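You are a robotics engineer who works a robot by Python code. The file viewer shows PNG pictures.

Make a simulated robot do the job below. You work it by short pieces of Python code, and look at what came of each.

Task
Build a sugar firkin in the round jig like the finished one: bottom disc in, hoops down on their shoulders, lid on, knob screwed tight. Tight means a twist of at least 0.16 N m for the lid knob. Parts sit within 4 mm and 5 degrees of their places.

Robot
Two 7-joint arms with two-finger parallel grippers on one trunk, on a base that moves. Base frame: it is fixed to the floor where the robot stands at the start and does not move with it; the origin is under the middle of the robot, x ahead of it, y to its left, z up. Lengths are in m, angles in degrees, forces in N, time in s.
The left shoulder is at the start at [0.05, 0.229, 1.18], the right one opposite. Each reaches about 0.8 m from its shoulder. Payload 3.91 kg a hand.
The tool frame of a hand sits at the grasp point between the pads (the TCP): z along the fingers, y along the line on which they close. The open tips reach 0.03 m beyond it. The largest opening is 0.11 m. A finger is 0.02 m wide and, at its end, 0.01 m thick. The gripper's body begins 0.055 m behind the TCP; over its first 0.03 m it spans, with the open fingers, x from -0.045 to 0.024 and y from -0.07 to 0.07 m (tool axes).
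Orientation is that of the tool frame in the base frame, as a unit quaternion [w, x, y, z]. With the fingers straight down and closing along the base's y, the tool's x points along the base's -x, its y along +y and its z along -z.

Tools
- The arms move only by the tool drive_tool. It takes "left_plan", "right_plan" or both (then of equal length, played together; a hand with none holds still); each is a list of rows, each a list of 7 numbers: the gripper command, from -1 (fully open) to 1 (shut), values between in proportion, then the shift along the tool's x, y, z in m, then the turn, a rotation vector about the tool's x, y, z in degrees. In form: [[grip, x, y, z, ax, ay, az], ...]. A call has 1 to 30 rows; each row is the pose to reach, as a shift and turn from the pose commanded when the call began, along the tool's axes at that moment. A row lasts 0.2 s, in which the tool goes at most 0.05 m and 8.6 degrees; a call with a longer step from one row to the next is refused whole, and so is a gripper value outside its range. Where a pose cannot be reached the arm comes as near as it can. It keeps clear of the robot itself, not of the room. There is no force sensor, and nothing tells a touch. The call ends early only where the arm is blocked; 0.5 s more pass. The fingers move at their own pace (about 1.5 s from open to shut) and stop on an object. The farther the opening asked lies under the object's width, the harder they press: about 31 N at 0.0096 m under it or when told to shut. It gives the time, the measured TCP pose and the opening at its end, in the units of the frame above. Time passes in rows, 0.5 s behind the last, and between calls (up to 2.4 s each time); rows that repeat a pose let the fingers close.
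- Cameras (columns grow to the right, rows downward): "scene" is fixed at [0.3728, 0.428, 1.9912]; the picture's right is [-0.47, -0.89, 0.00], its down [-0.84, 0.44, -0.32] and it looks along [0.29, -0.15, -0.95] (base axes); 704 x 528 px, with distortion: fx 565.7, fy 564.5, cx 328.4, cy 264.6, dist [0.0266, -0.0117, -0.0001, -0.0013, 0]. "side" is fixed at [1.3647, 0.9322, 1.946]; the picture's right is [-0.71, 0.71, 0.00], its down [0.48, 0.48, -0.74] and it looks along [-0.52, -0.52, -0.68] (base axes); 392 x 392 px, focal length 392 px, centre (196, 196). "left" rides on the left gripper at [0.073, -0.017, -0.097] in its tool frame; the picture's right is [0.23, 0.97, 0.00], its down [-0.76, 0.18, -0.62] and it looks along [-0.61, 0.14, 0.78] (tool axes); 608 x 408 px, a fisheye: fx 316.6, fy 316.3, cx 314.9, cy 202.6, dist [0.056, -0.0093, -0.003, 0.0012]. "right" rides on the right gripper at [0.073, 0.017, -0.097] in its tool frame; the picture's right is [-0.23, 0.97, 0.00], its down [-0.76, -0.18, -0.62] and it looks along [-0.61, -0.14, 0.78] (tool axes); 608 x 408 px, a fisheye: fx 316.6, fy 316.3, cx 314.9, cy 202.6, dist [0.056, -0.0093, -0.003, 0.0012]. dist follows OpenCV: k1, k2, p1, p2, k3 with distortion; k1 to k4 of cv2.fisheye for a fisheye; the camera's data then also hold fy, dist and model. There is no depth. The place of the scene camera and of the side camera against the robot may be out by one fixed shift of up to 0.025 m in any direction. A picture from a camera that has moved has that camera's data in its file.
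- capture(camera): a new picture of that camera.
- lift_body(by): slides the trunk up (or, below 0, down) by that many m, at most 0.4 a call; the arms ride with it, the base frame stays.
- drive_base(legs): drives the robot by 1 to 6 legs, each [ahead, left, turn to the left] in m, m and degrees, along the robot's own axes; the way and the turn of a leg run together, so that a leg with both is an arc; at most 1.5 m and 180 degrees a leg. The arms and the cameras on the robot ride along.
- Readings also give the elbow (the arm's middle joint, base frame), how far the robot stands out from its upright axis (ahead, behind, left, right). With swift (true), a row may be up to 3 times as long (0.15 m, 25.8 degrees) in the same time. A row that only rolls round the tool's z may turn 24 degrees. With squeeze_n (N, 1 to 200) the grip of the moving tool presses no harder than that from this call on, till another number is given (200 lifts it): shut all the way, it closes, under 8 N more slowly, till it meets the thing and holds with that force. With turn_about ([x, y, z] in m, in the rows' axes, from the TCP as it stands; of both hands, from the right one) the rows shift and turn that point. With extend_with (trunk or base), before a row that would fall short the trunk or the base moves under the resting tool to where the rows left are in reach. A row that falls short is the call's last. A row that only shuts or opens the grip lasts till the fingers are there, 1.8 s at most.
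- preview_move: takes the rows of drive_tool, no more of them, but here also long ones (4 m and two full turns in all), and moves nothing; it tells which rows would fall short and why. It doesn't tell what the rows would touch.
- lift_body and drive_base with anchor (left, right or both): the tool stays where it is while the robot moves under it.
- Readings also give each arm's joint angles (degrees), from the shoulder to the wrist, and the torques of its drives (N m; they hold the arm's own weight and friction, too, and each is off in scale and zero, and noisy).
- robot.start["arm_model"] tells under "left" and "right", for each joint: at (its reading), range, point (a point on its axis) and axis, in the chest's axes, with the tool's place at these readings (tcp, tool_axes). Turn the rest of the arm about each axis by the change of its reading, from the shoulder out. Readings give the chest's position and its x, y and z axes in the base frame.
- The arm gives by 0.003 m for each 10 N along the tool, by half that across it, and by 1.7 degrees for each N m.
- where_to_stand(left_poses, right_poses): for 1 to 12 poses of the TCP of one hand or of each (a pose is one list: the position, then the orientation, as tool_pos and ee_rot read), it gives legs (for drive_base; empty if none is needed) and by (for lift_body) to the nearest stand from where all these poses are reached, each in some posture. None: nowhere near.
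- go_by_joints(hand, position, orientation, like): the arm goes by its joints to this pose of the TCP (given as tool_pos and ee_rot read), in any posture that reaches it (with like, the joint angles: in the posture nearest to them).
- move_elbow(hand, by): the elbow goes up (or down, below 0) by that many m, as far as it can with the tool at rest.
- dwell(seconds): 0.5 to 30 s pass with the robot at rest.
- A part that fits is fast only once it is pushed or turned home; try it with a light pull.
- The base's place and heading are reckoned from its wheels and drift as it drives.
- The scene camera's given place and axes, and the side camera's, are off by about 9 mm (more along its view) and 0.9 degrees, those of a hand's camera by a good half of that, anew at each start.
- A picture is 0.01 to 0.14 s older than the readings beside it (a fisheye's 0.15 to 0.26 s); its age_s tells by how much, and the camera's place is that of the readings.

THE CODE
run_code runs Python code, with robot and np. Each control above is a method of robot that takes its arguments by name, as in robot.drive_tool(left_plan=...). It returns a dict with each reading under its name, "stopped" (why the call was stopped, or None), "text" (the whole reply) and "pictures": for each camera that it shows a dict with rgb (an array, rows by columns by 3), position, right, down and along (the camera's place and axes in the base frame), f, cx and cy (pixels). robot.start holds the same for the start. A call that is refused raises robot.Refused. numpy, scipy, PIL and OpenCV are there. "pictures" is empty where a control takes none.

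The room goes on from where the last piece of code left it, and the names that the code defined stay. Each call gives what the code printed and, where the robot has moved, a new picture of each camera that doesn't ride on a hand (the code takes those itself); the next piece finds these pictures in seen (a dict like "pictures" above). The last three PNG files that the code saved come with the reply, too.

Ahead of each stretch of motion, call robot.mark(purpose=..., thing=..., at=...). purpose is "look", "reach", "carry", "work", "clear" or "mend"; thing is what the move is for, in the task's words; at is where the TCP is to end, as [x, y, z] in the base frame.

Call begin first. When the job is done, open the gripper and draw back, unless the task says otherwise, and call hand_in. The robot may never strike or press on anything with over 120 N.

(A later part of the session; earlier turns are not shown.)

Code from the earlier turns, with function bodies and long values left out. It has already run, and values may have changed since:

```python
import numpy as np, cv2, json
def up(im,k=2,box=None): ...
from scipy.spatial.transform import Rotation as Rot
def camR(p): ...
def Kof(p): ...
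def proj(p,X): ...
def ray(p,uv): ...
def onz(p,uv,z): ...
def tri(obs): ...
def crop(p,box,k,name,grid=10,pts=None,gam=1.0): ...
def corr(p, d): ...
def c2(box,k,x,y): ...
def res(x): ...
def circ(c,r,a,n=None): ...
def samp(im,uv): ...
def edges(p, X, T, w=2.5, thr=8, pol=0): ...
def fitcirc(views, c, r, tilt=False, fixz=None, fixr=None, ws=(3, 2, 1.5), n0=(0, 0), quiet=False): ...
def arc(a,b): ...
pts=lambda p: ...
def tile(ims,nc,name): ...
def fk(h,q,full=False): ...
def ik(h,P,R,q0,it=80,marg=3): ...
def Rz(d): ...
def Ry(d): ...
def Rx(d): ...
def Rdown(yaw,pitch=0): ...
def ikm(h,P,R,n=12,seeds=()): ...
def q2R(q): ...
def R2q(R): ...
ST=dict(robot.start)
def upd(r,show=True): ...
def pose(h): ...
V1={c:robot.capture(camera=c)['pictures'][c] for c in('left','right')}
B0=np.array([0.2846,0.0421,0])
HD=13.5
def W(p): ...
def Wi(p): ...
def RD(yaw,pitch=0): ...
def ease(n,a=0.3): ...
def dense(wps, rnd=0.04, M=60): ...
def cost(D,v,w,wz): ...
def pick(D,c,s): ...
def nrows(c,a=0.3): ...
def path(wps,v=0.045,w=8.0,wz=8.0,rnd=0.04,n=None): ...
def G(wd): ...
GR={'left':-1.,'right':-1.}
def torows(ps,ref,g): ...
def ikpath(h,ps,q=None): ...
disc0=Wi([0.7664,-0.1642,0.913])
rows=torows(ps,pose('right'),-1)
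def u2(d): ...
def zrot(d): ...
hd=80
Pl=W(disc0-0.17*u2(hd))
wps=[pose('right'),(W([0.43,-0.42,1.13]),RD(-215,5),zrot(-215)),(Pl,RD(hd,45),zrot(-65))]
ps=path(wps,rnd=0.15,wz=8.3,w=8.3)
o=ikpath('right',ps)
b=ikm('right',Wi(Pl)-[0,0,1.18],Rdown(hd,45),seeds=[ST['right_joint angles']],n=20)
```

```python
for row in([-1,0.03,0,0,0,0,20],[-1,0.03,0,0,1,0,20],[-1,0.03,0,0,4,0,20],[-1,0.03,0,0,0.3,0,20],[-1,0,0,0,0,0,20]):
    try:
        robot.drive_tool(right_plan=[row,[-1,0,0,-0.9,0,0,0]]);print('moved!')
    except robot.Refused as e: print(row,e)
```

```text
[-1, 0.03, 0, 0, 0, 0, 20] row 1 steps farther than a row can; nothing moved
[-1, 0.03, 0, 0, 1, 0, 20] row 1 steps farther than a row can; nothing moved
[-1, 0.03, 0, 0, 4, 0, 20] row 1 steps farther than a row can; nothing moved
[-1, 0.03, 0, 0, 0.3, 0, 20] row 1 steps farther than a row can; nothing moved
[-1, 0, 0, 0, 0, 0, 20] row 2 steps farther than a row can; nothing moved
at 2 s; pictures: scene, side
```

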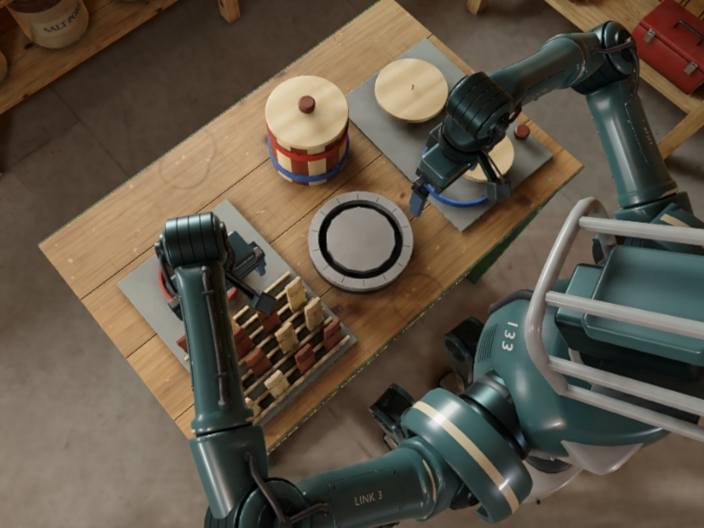

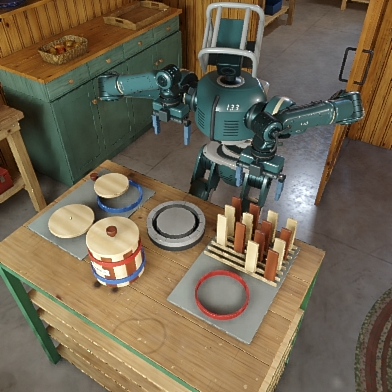

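```python
VIEWS=[]  # hand pictures since the drive
def snap(h,tag=''):
    r=robot.capture(camera=h);p=dict(r['pictures'][h]);p['cam']=h;p['tag']=tag
    P,R=pose(h);p['tcp']=P;p['R']=R;p['w']=ST[h+'_width'];VIEWS.append(p);return p
for c in('left','right'):
    p=dict(V1[c]);p['cam']=c;p['tag']='stand';p['tcp'],p['R']=pose(c);p['w']=0.11;VIEWS.append(p)
def run(h,ps,g=None,ref=None,show=True,**kw):
    ref=ref or pose(h)
    if g is None: g=GR[h]
    rows=torows(ps,ref,g);GR[h]=rows[-1][0]
    r=upd(robot.drive_tool(**{h+'_plan':rows},**kw),False)
    P,R=pose(h)
    if show or r['stopped']:
        print(f"t {r['time_s']} {h} rows {len(rows)} stopped {r['stopped']} err mm {np.round((P-ps[-1][0])*1e3,1)} deg {np.degrees(Rot.from_matrix(R@ps[-1][1].T).as_rotvec()).round(2)} w {r[h+'_width']} q {r[h+'_joint angles']}")
    return r
def mark(purpose,thing,at): robot.mark(purpose=purpose,thing=thing,at=[round(float(x),4) for x in at])
mid=(W([0.42,-0.42,1.12]),RD(-190,5),zrot(-190))
ps=path([pose('right'),mid],w=8.4,wz=8.4);print(len(ps))
print(robot.preview_move(right_plan=torows(ps,pose('right'),-1))['text'][:300])
mark('reach','bottom disc',Pl)
r=run('right',ps);print(r['text'])
a=snap('right','over disc');up(a['rgb']).save('a.png')
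```

```text
25
right hand would fall short: row 23, 24, 25 (row 23: joint 6, 7 at its end (1 is at the shoulder); short by 0.009 m and 155.0 degrees; another posture of the arm reaches the last pose; with extend_with the robot looks for a place from which the rows are in reach)
t 7.8 right rows 25 stopped None err mm [-0.1 -2.6  0.1] deg [ 0.25  0.28 -0.19] w 0.11 q [124.8, 70.1, -110.8, 92.5, -75.0, 105.9, 32.4]
time_s: 7.8
left_tool_pos: [0.6373, 0.4481, 1.2125]
left_ee_rot: [0.0, -0.118, 0.993, 0.0]
left_width: 0.1101
left_joint angles: [-29.1, 132.6, 44.5, 91.6, 126.6, -95.0, 29.8]
left_joint torques: [8.01, 5.98, 3.72, -3.41, -0.06, 0.22, 0.02]
left_elbow: [0.3436, 0.519, 1.367]
right_tool_pos: [0.7909, -0.2708, 1.1201]
right_ee_rot: [-0.001, 0.999, 0.029, -0.046]
right_width: 0.11
right_joint angles: [124.8, 70.1, -110.8, 92.5, -75.0, 105.9, 32.4]
right_joint torques: [8.9, -5.45, 6.28, -1.05, 0.08, 0.06, -0.12]
right_elbow: [0.5597, -0.4214, 1.2461]
right joints allow a turn about the tool's z of: [140.0, -200.0]
trunk travel left (down, up): [-0.4, 0.103]
robot x, y, heading: [0.2851, 0.0421, 13.5]
stands out: [0.524, 0.295, 0.521, 0.576]
chest position: [0.286, 0.0422, 1.1804]
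chest axes: [[0.9723, 0.2336, 0.0], [-0.2336, 0.9723, 0.0], [0.0, 0.0, 1.0]]
at 8 s; pictures: scene, side, a.png
```

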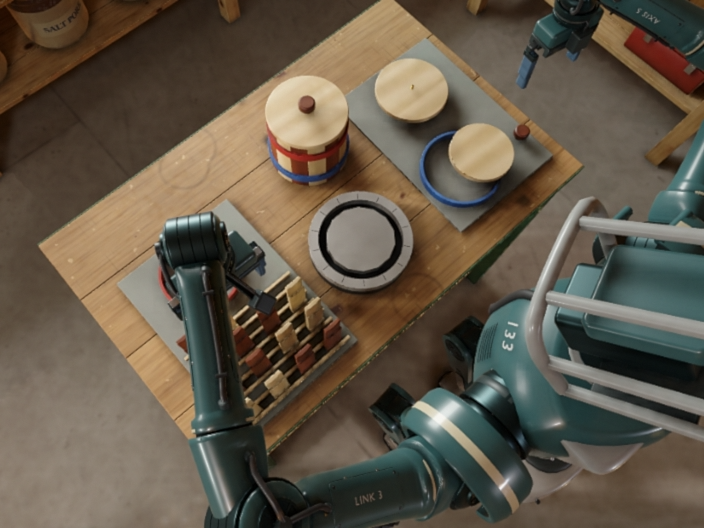

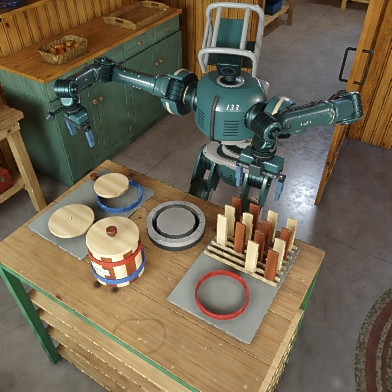

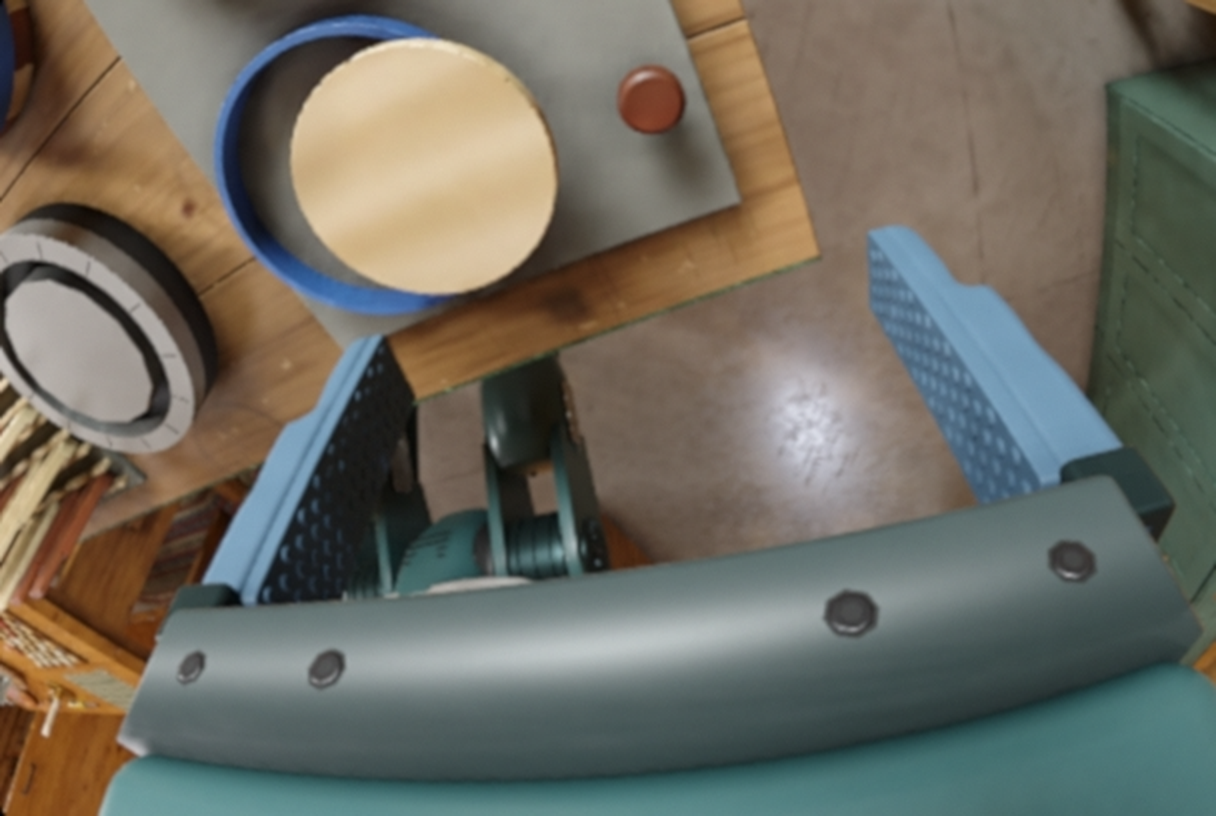

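```python
def torows(ps,ref,g):
    P,R=ref;g=np.broadcast_to(g,(len(ps),));out=[];prev=np.zeros(3)
    for (p,r),gi in zip(ps,g):
        v=np.degrees(Rot.from_matrix(R.T@r).as_rotvec());a=np.linalg.norm(v)
        if a>1e-6:
            alt=v/a*(a-360)
            if np.linalg.norm(alt-prev)<np.linalg.norm(v-prev): v=alt
        prev=v;out.append([float(gi)]+[float(x) for x in R.T@(p-P)]+[float(x) for x in v])
    return out
def check(h,ps,ref=None):
    t=robot.preview_move(**{h+'_plan':torows(ps,ref or pose(h),GR[h])})['text']
    if 'every row is in reach' not in t: raise RuntimeError(t)
ps=path([pose('right'),(Pl,RD(hd,45))],w=8.4,wz=8.4);print(len(ps))
print(min(min((p+r@[x,y,z])[2] for x,y,z in[(.01,.065,.03),(.01,-.065,.03),(-.01,.065,.03),(-.01,-.065,.03),(.095,.04,-.08),(.095,0,-.08)]) for p,r in ps))
check('right',ps)
r=run('right',ps)
a=snap('right','low disc');up(a['rgb'],2.5).save('a.png')
```

```text
14
0.931715728752538
t 11.0 right rows 14 stopped None err mm [-0.1  0.7 -0.5] deg [-0.24 -0.38 -0.06] w 0.11 q [99.8, 86.9, -116.6, 77.0, -39.7, 78.8, 77.7]
at 11 s; pictures: scene, side, a.png
```

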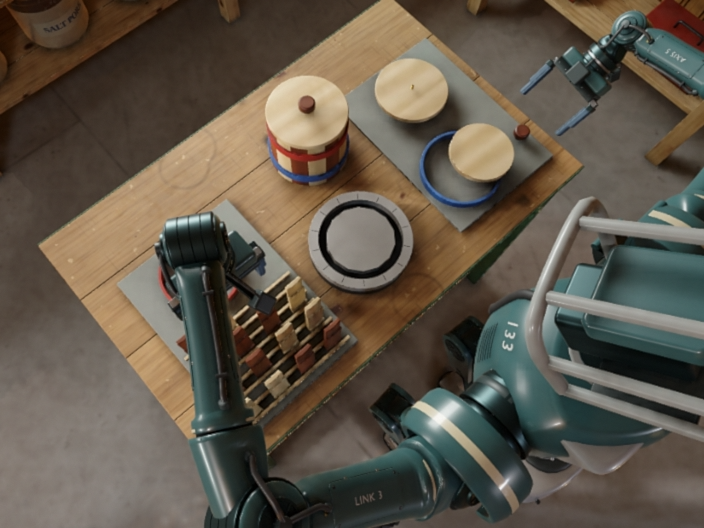

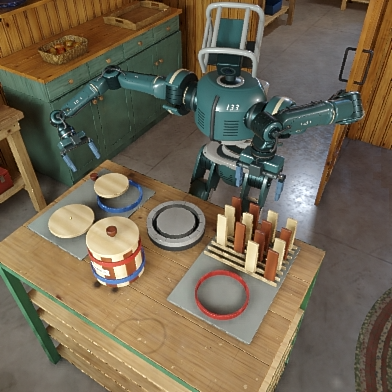

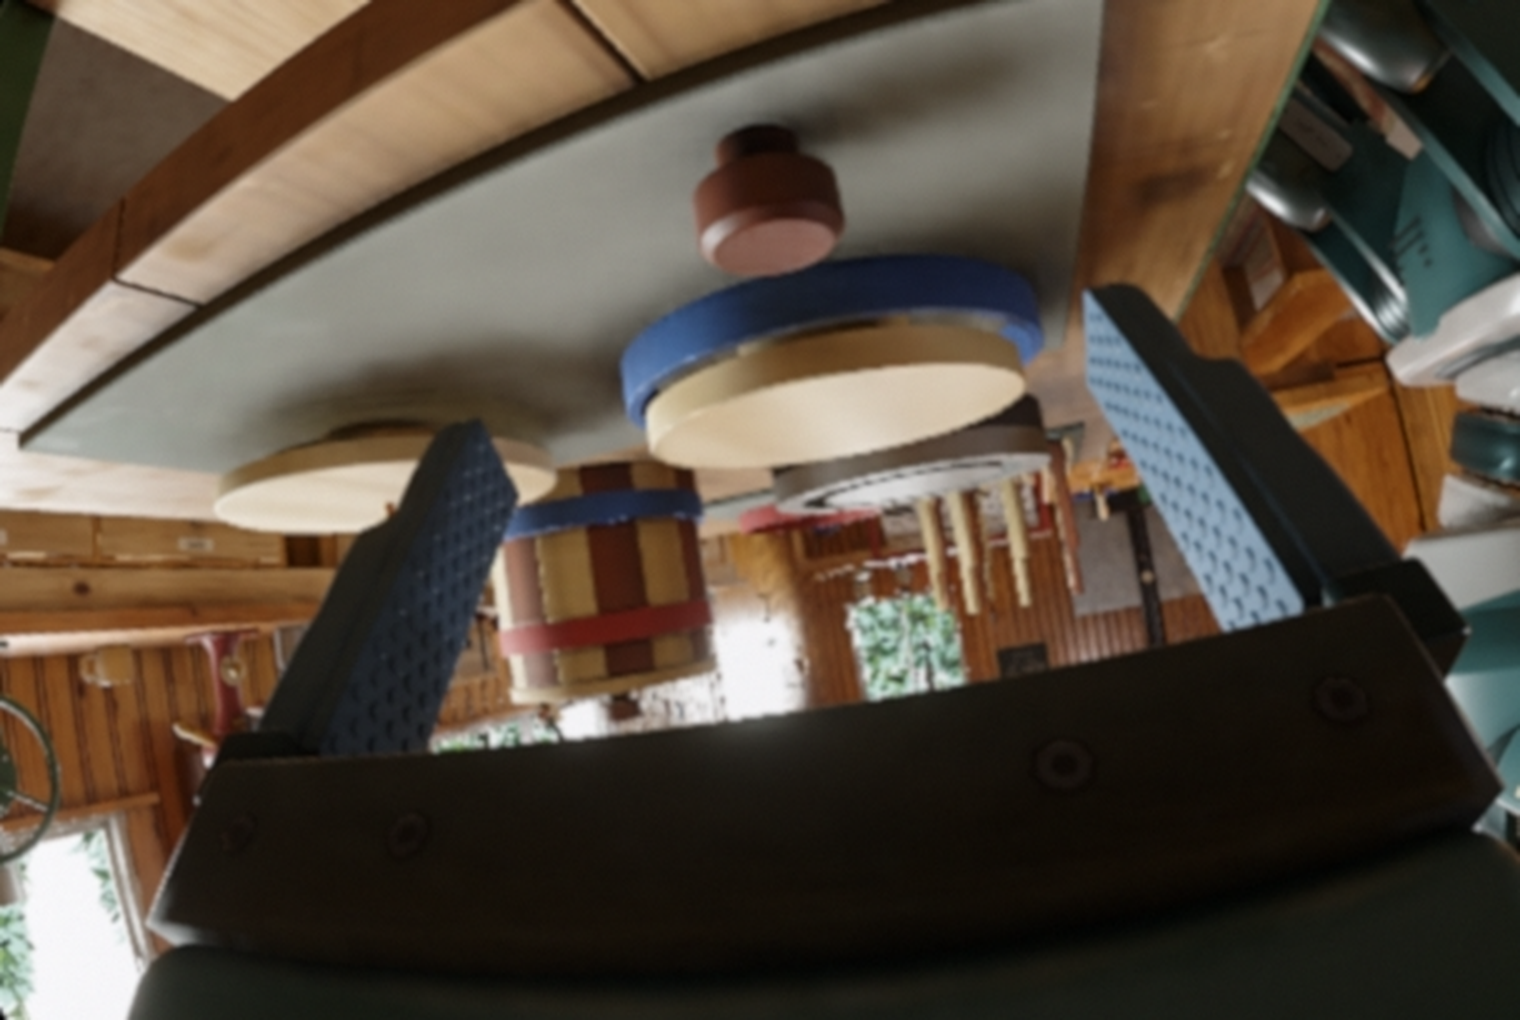

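```python
crop(a,(235,40,435,200),8,None,gam=0.55,grid=0).rotate(180).save('a.png')
crop(a,(70,140,300,295),7,None,gam=0.55,grid=0).rotate(180).save('b.png')
crop(a,(290,150,450,260),10,None,gam=0.7,grid=0).rotate(180).save('c.png')
```

```text
at 11 s; pictures: a.png, b.png, c.png
```

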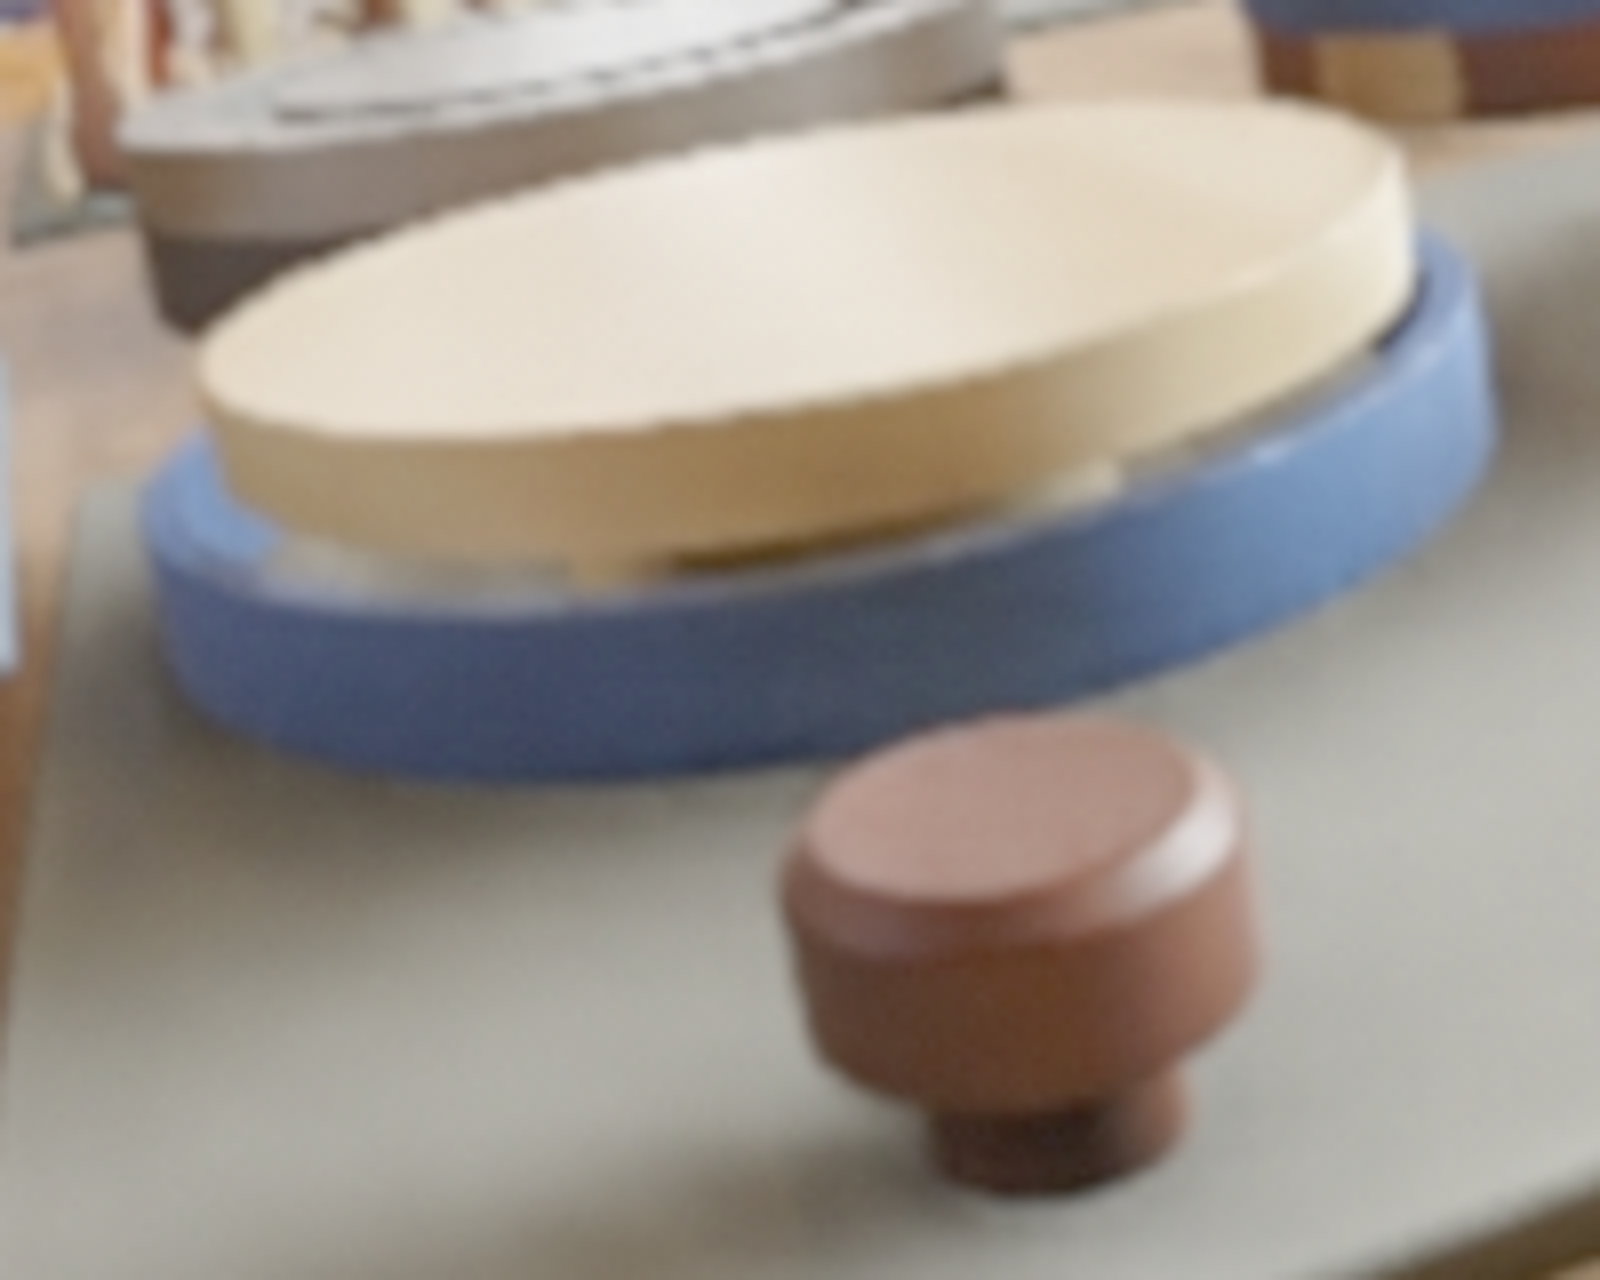

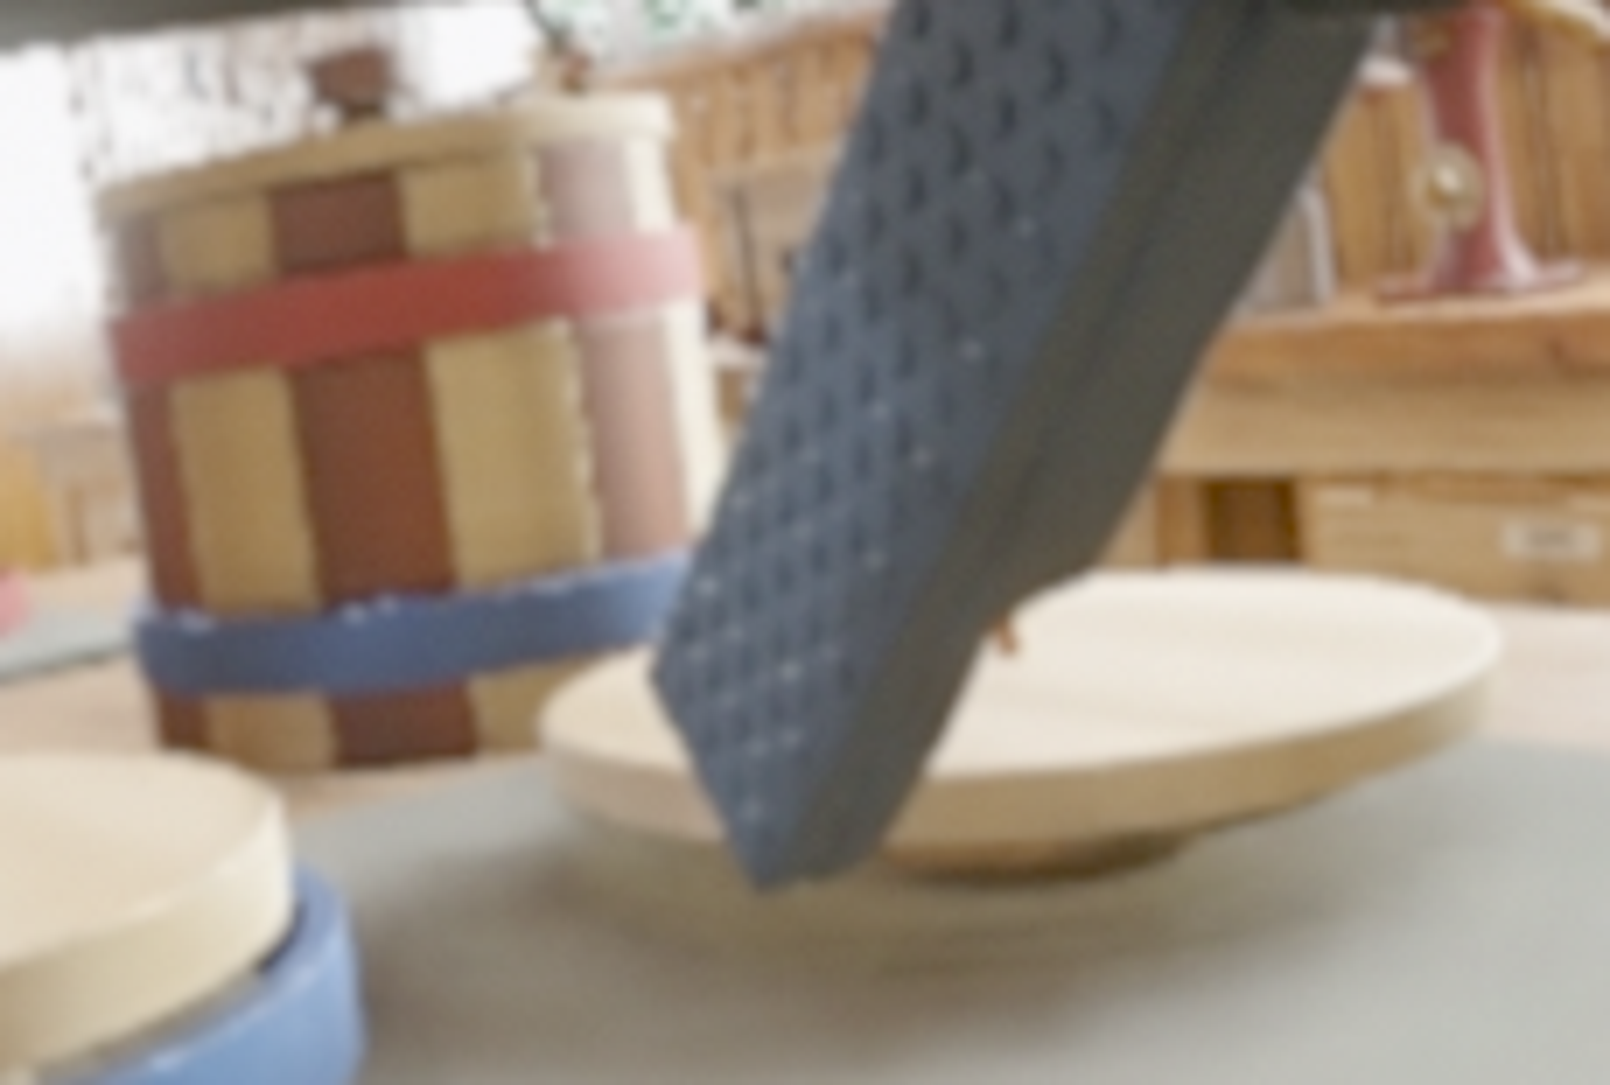

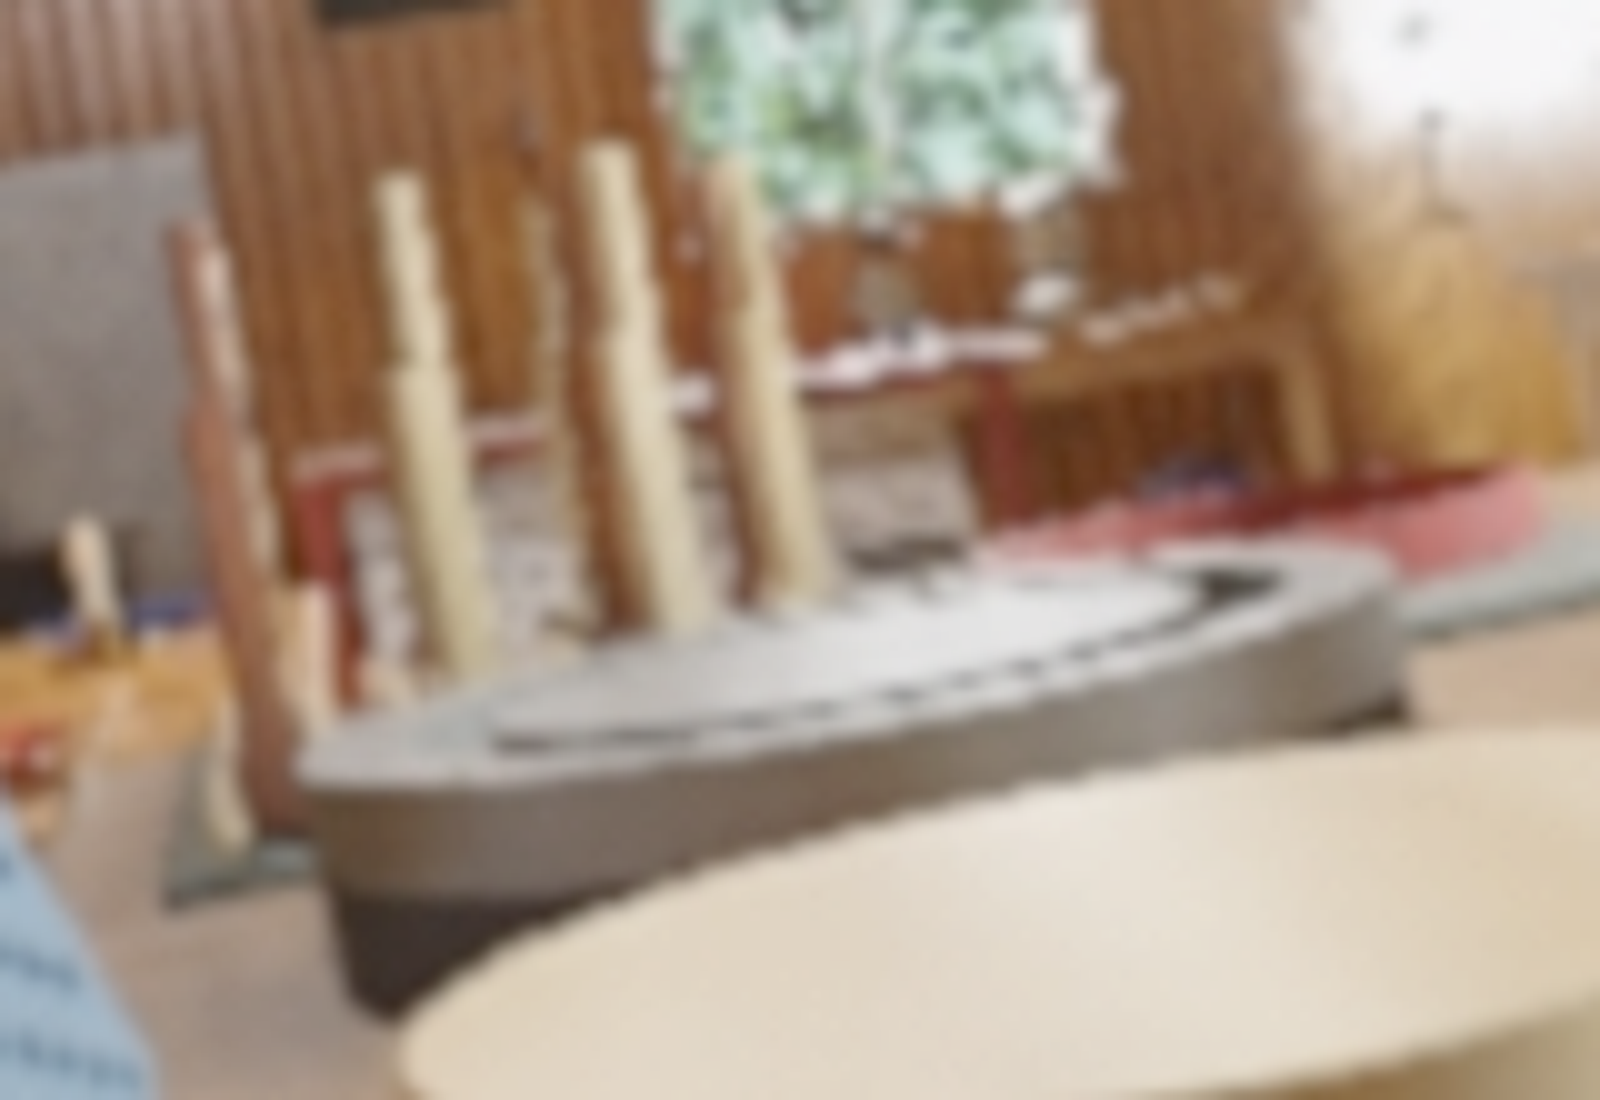

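```python
crop(VIEWS[1],(30,0,330,280),5,'a.png')
crop(VIEWS[1],(280,0,608,290),5,'b.png')
crop(VIEWS[2],(0,0,420,260),4,'c.png')
```

```text
at 11 s; pictures: a.png, b.png, c.png
```

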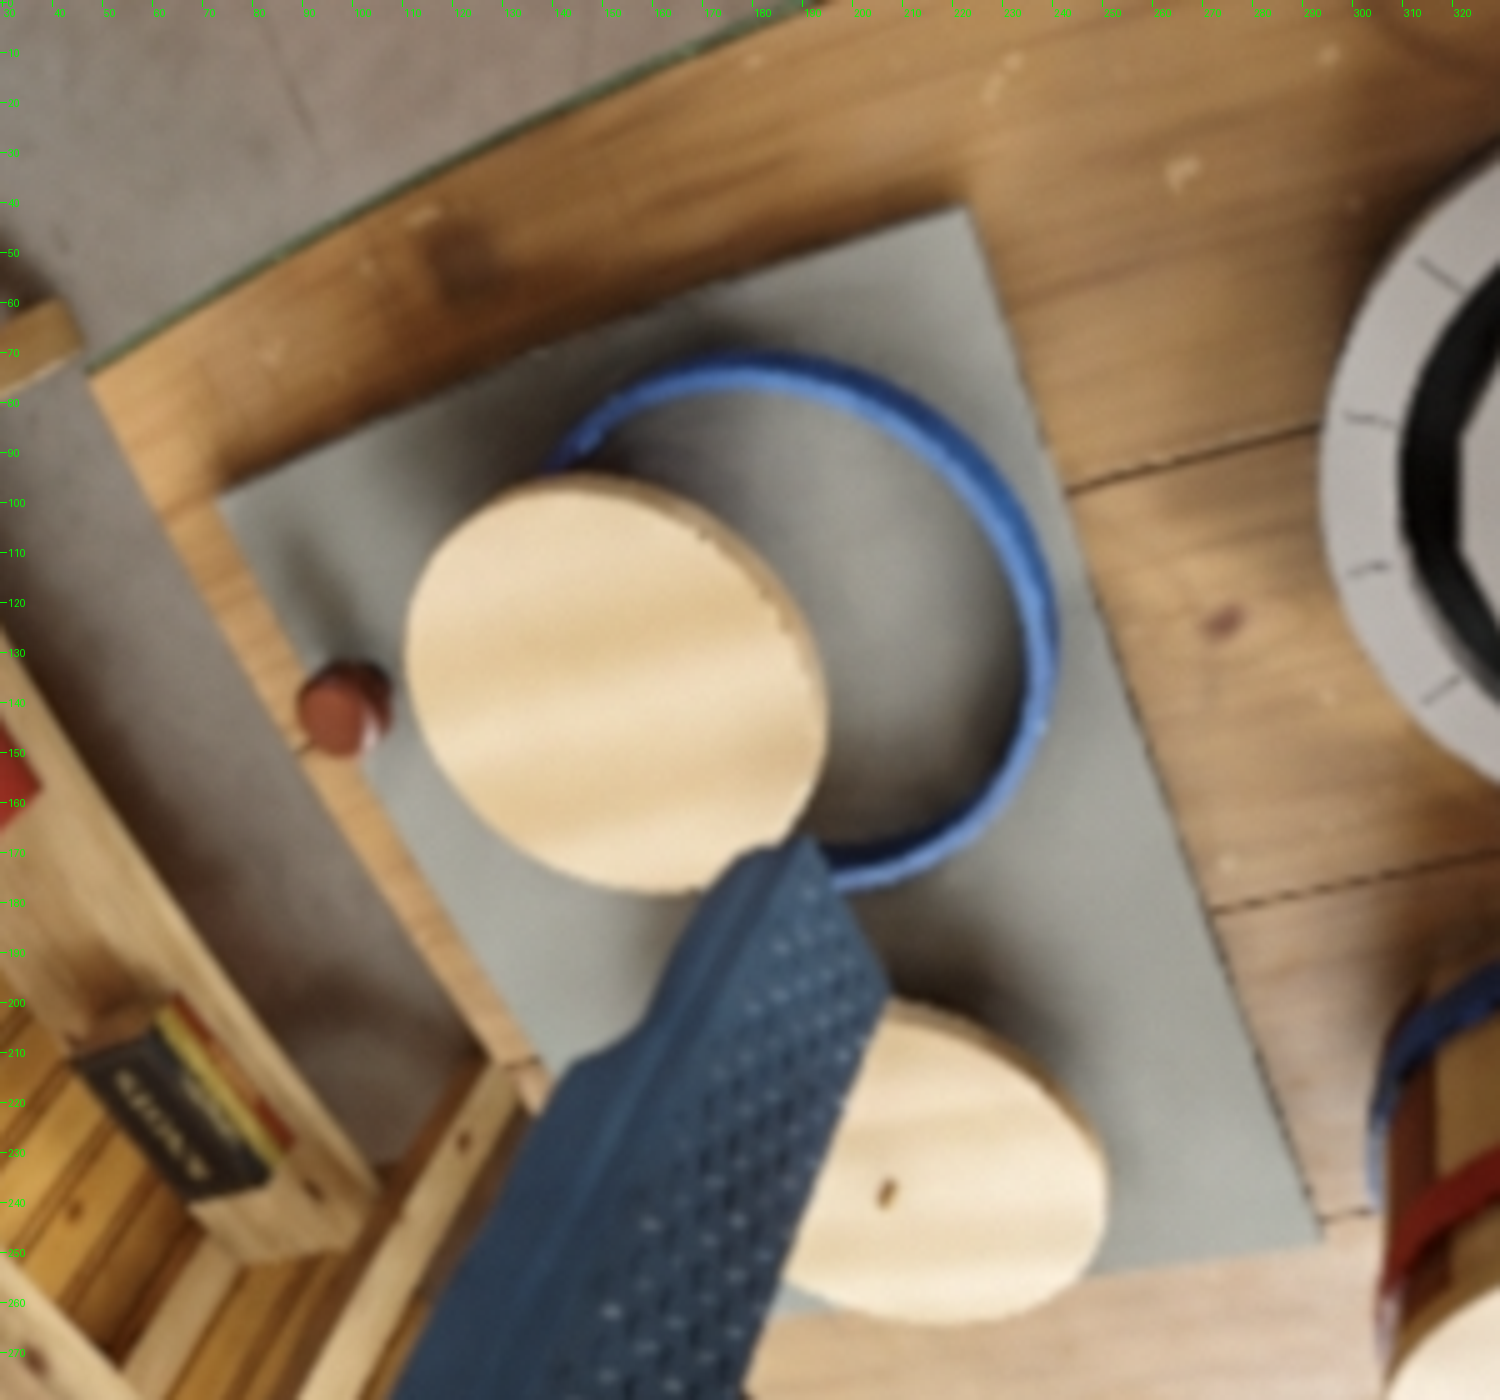

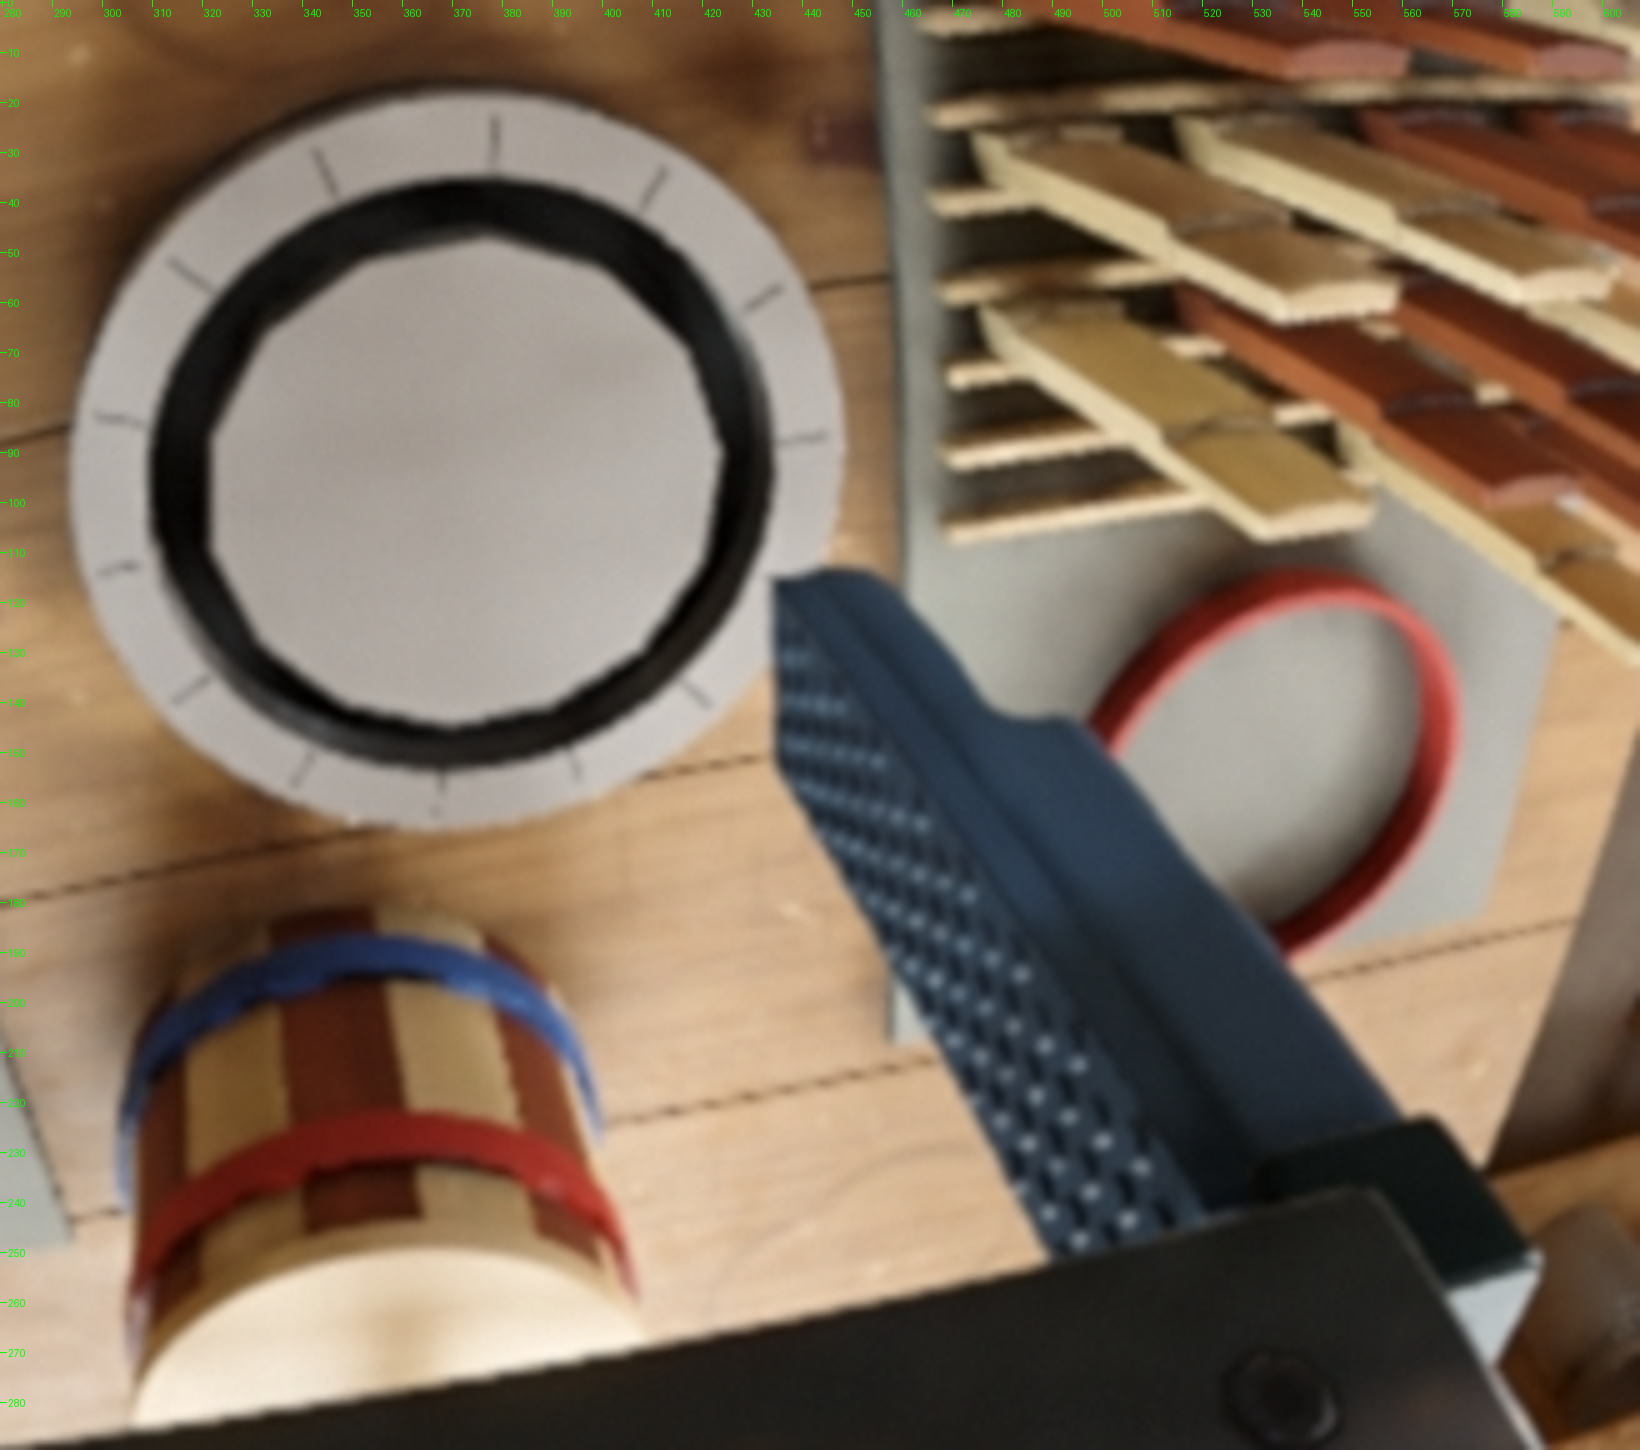

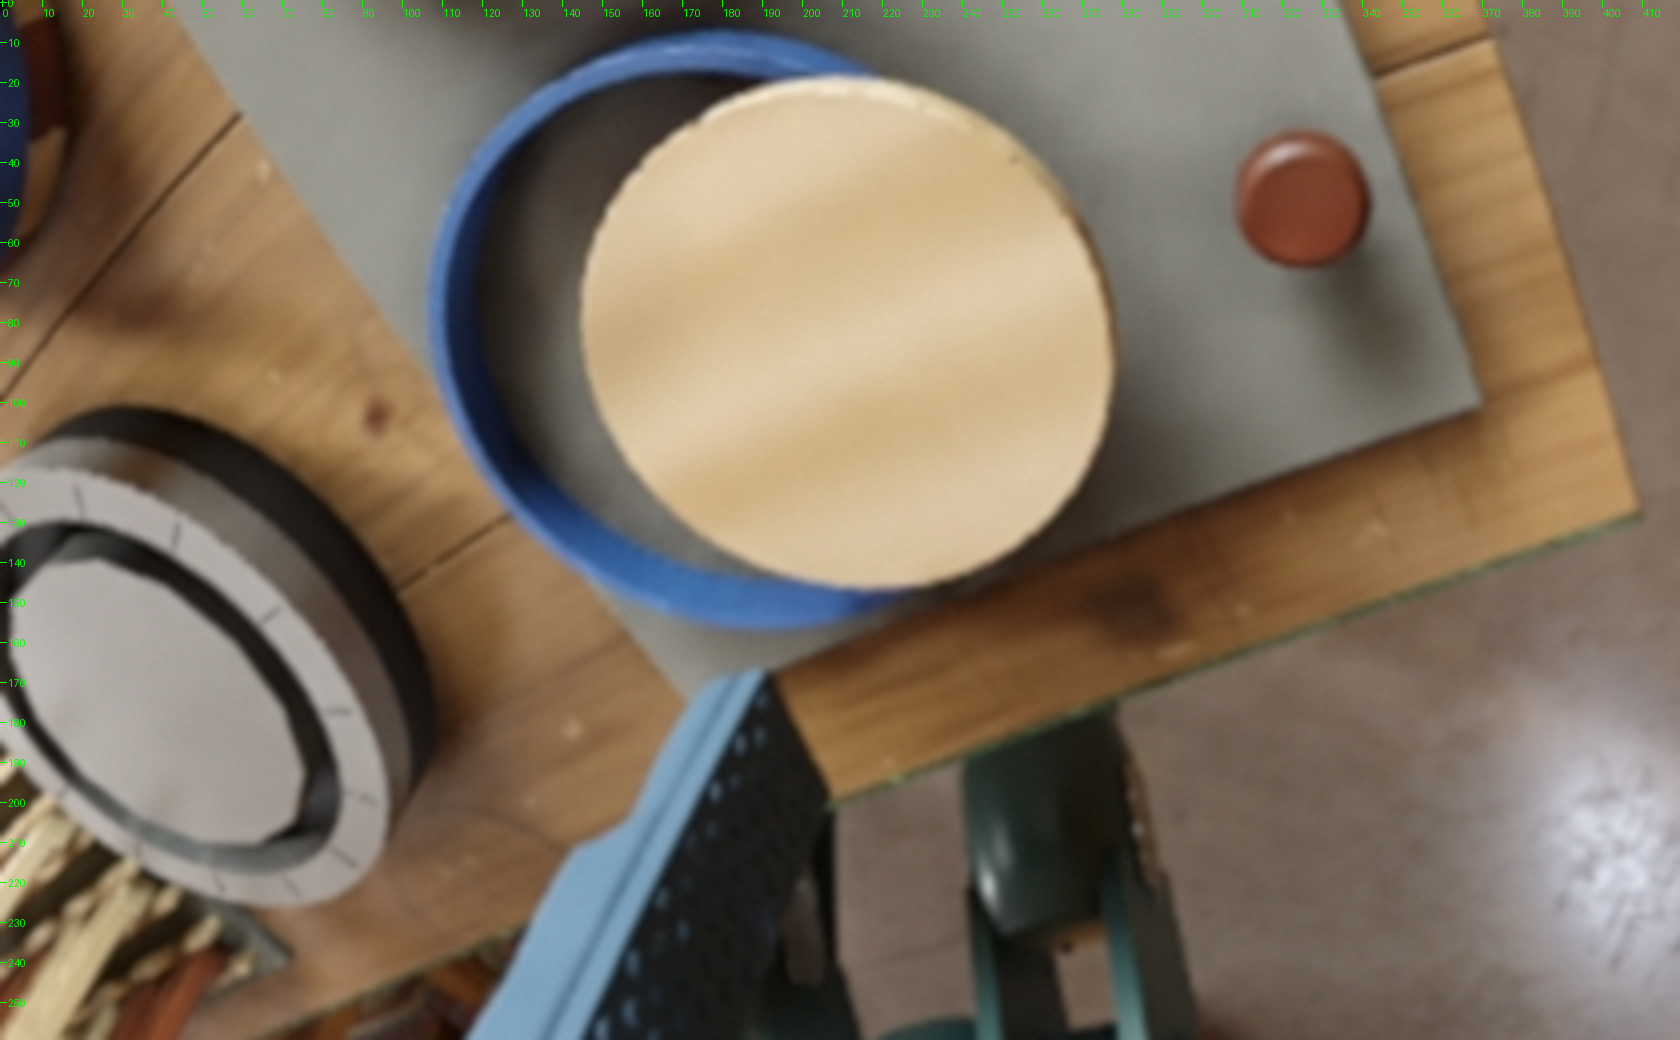

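```python
crop(VIEWS[0],(0,0,260,260),6,'a.png')
crop(VIEWS[0],(170,0,480,290),5,'b.png')
crop(VIEWS[3],(0,0,450,230),4,'c.png',gam=.7)
```

```text
at 11 s; pictures: a.png, b.png, c.png
```

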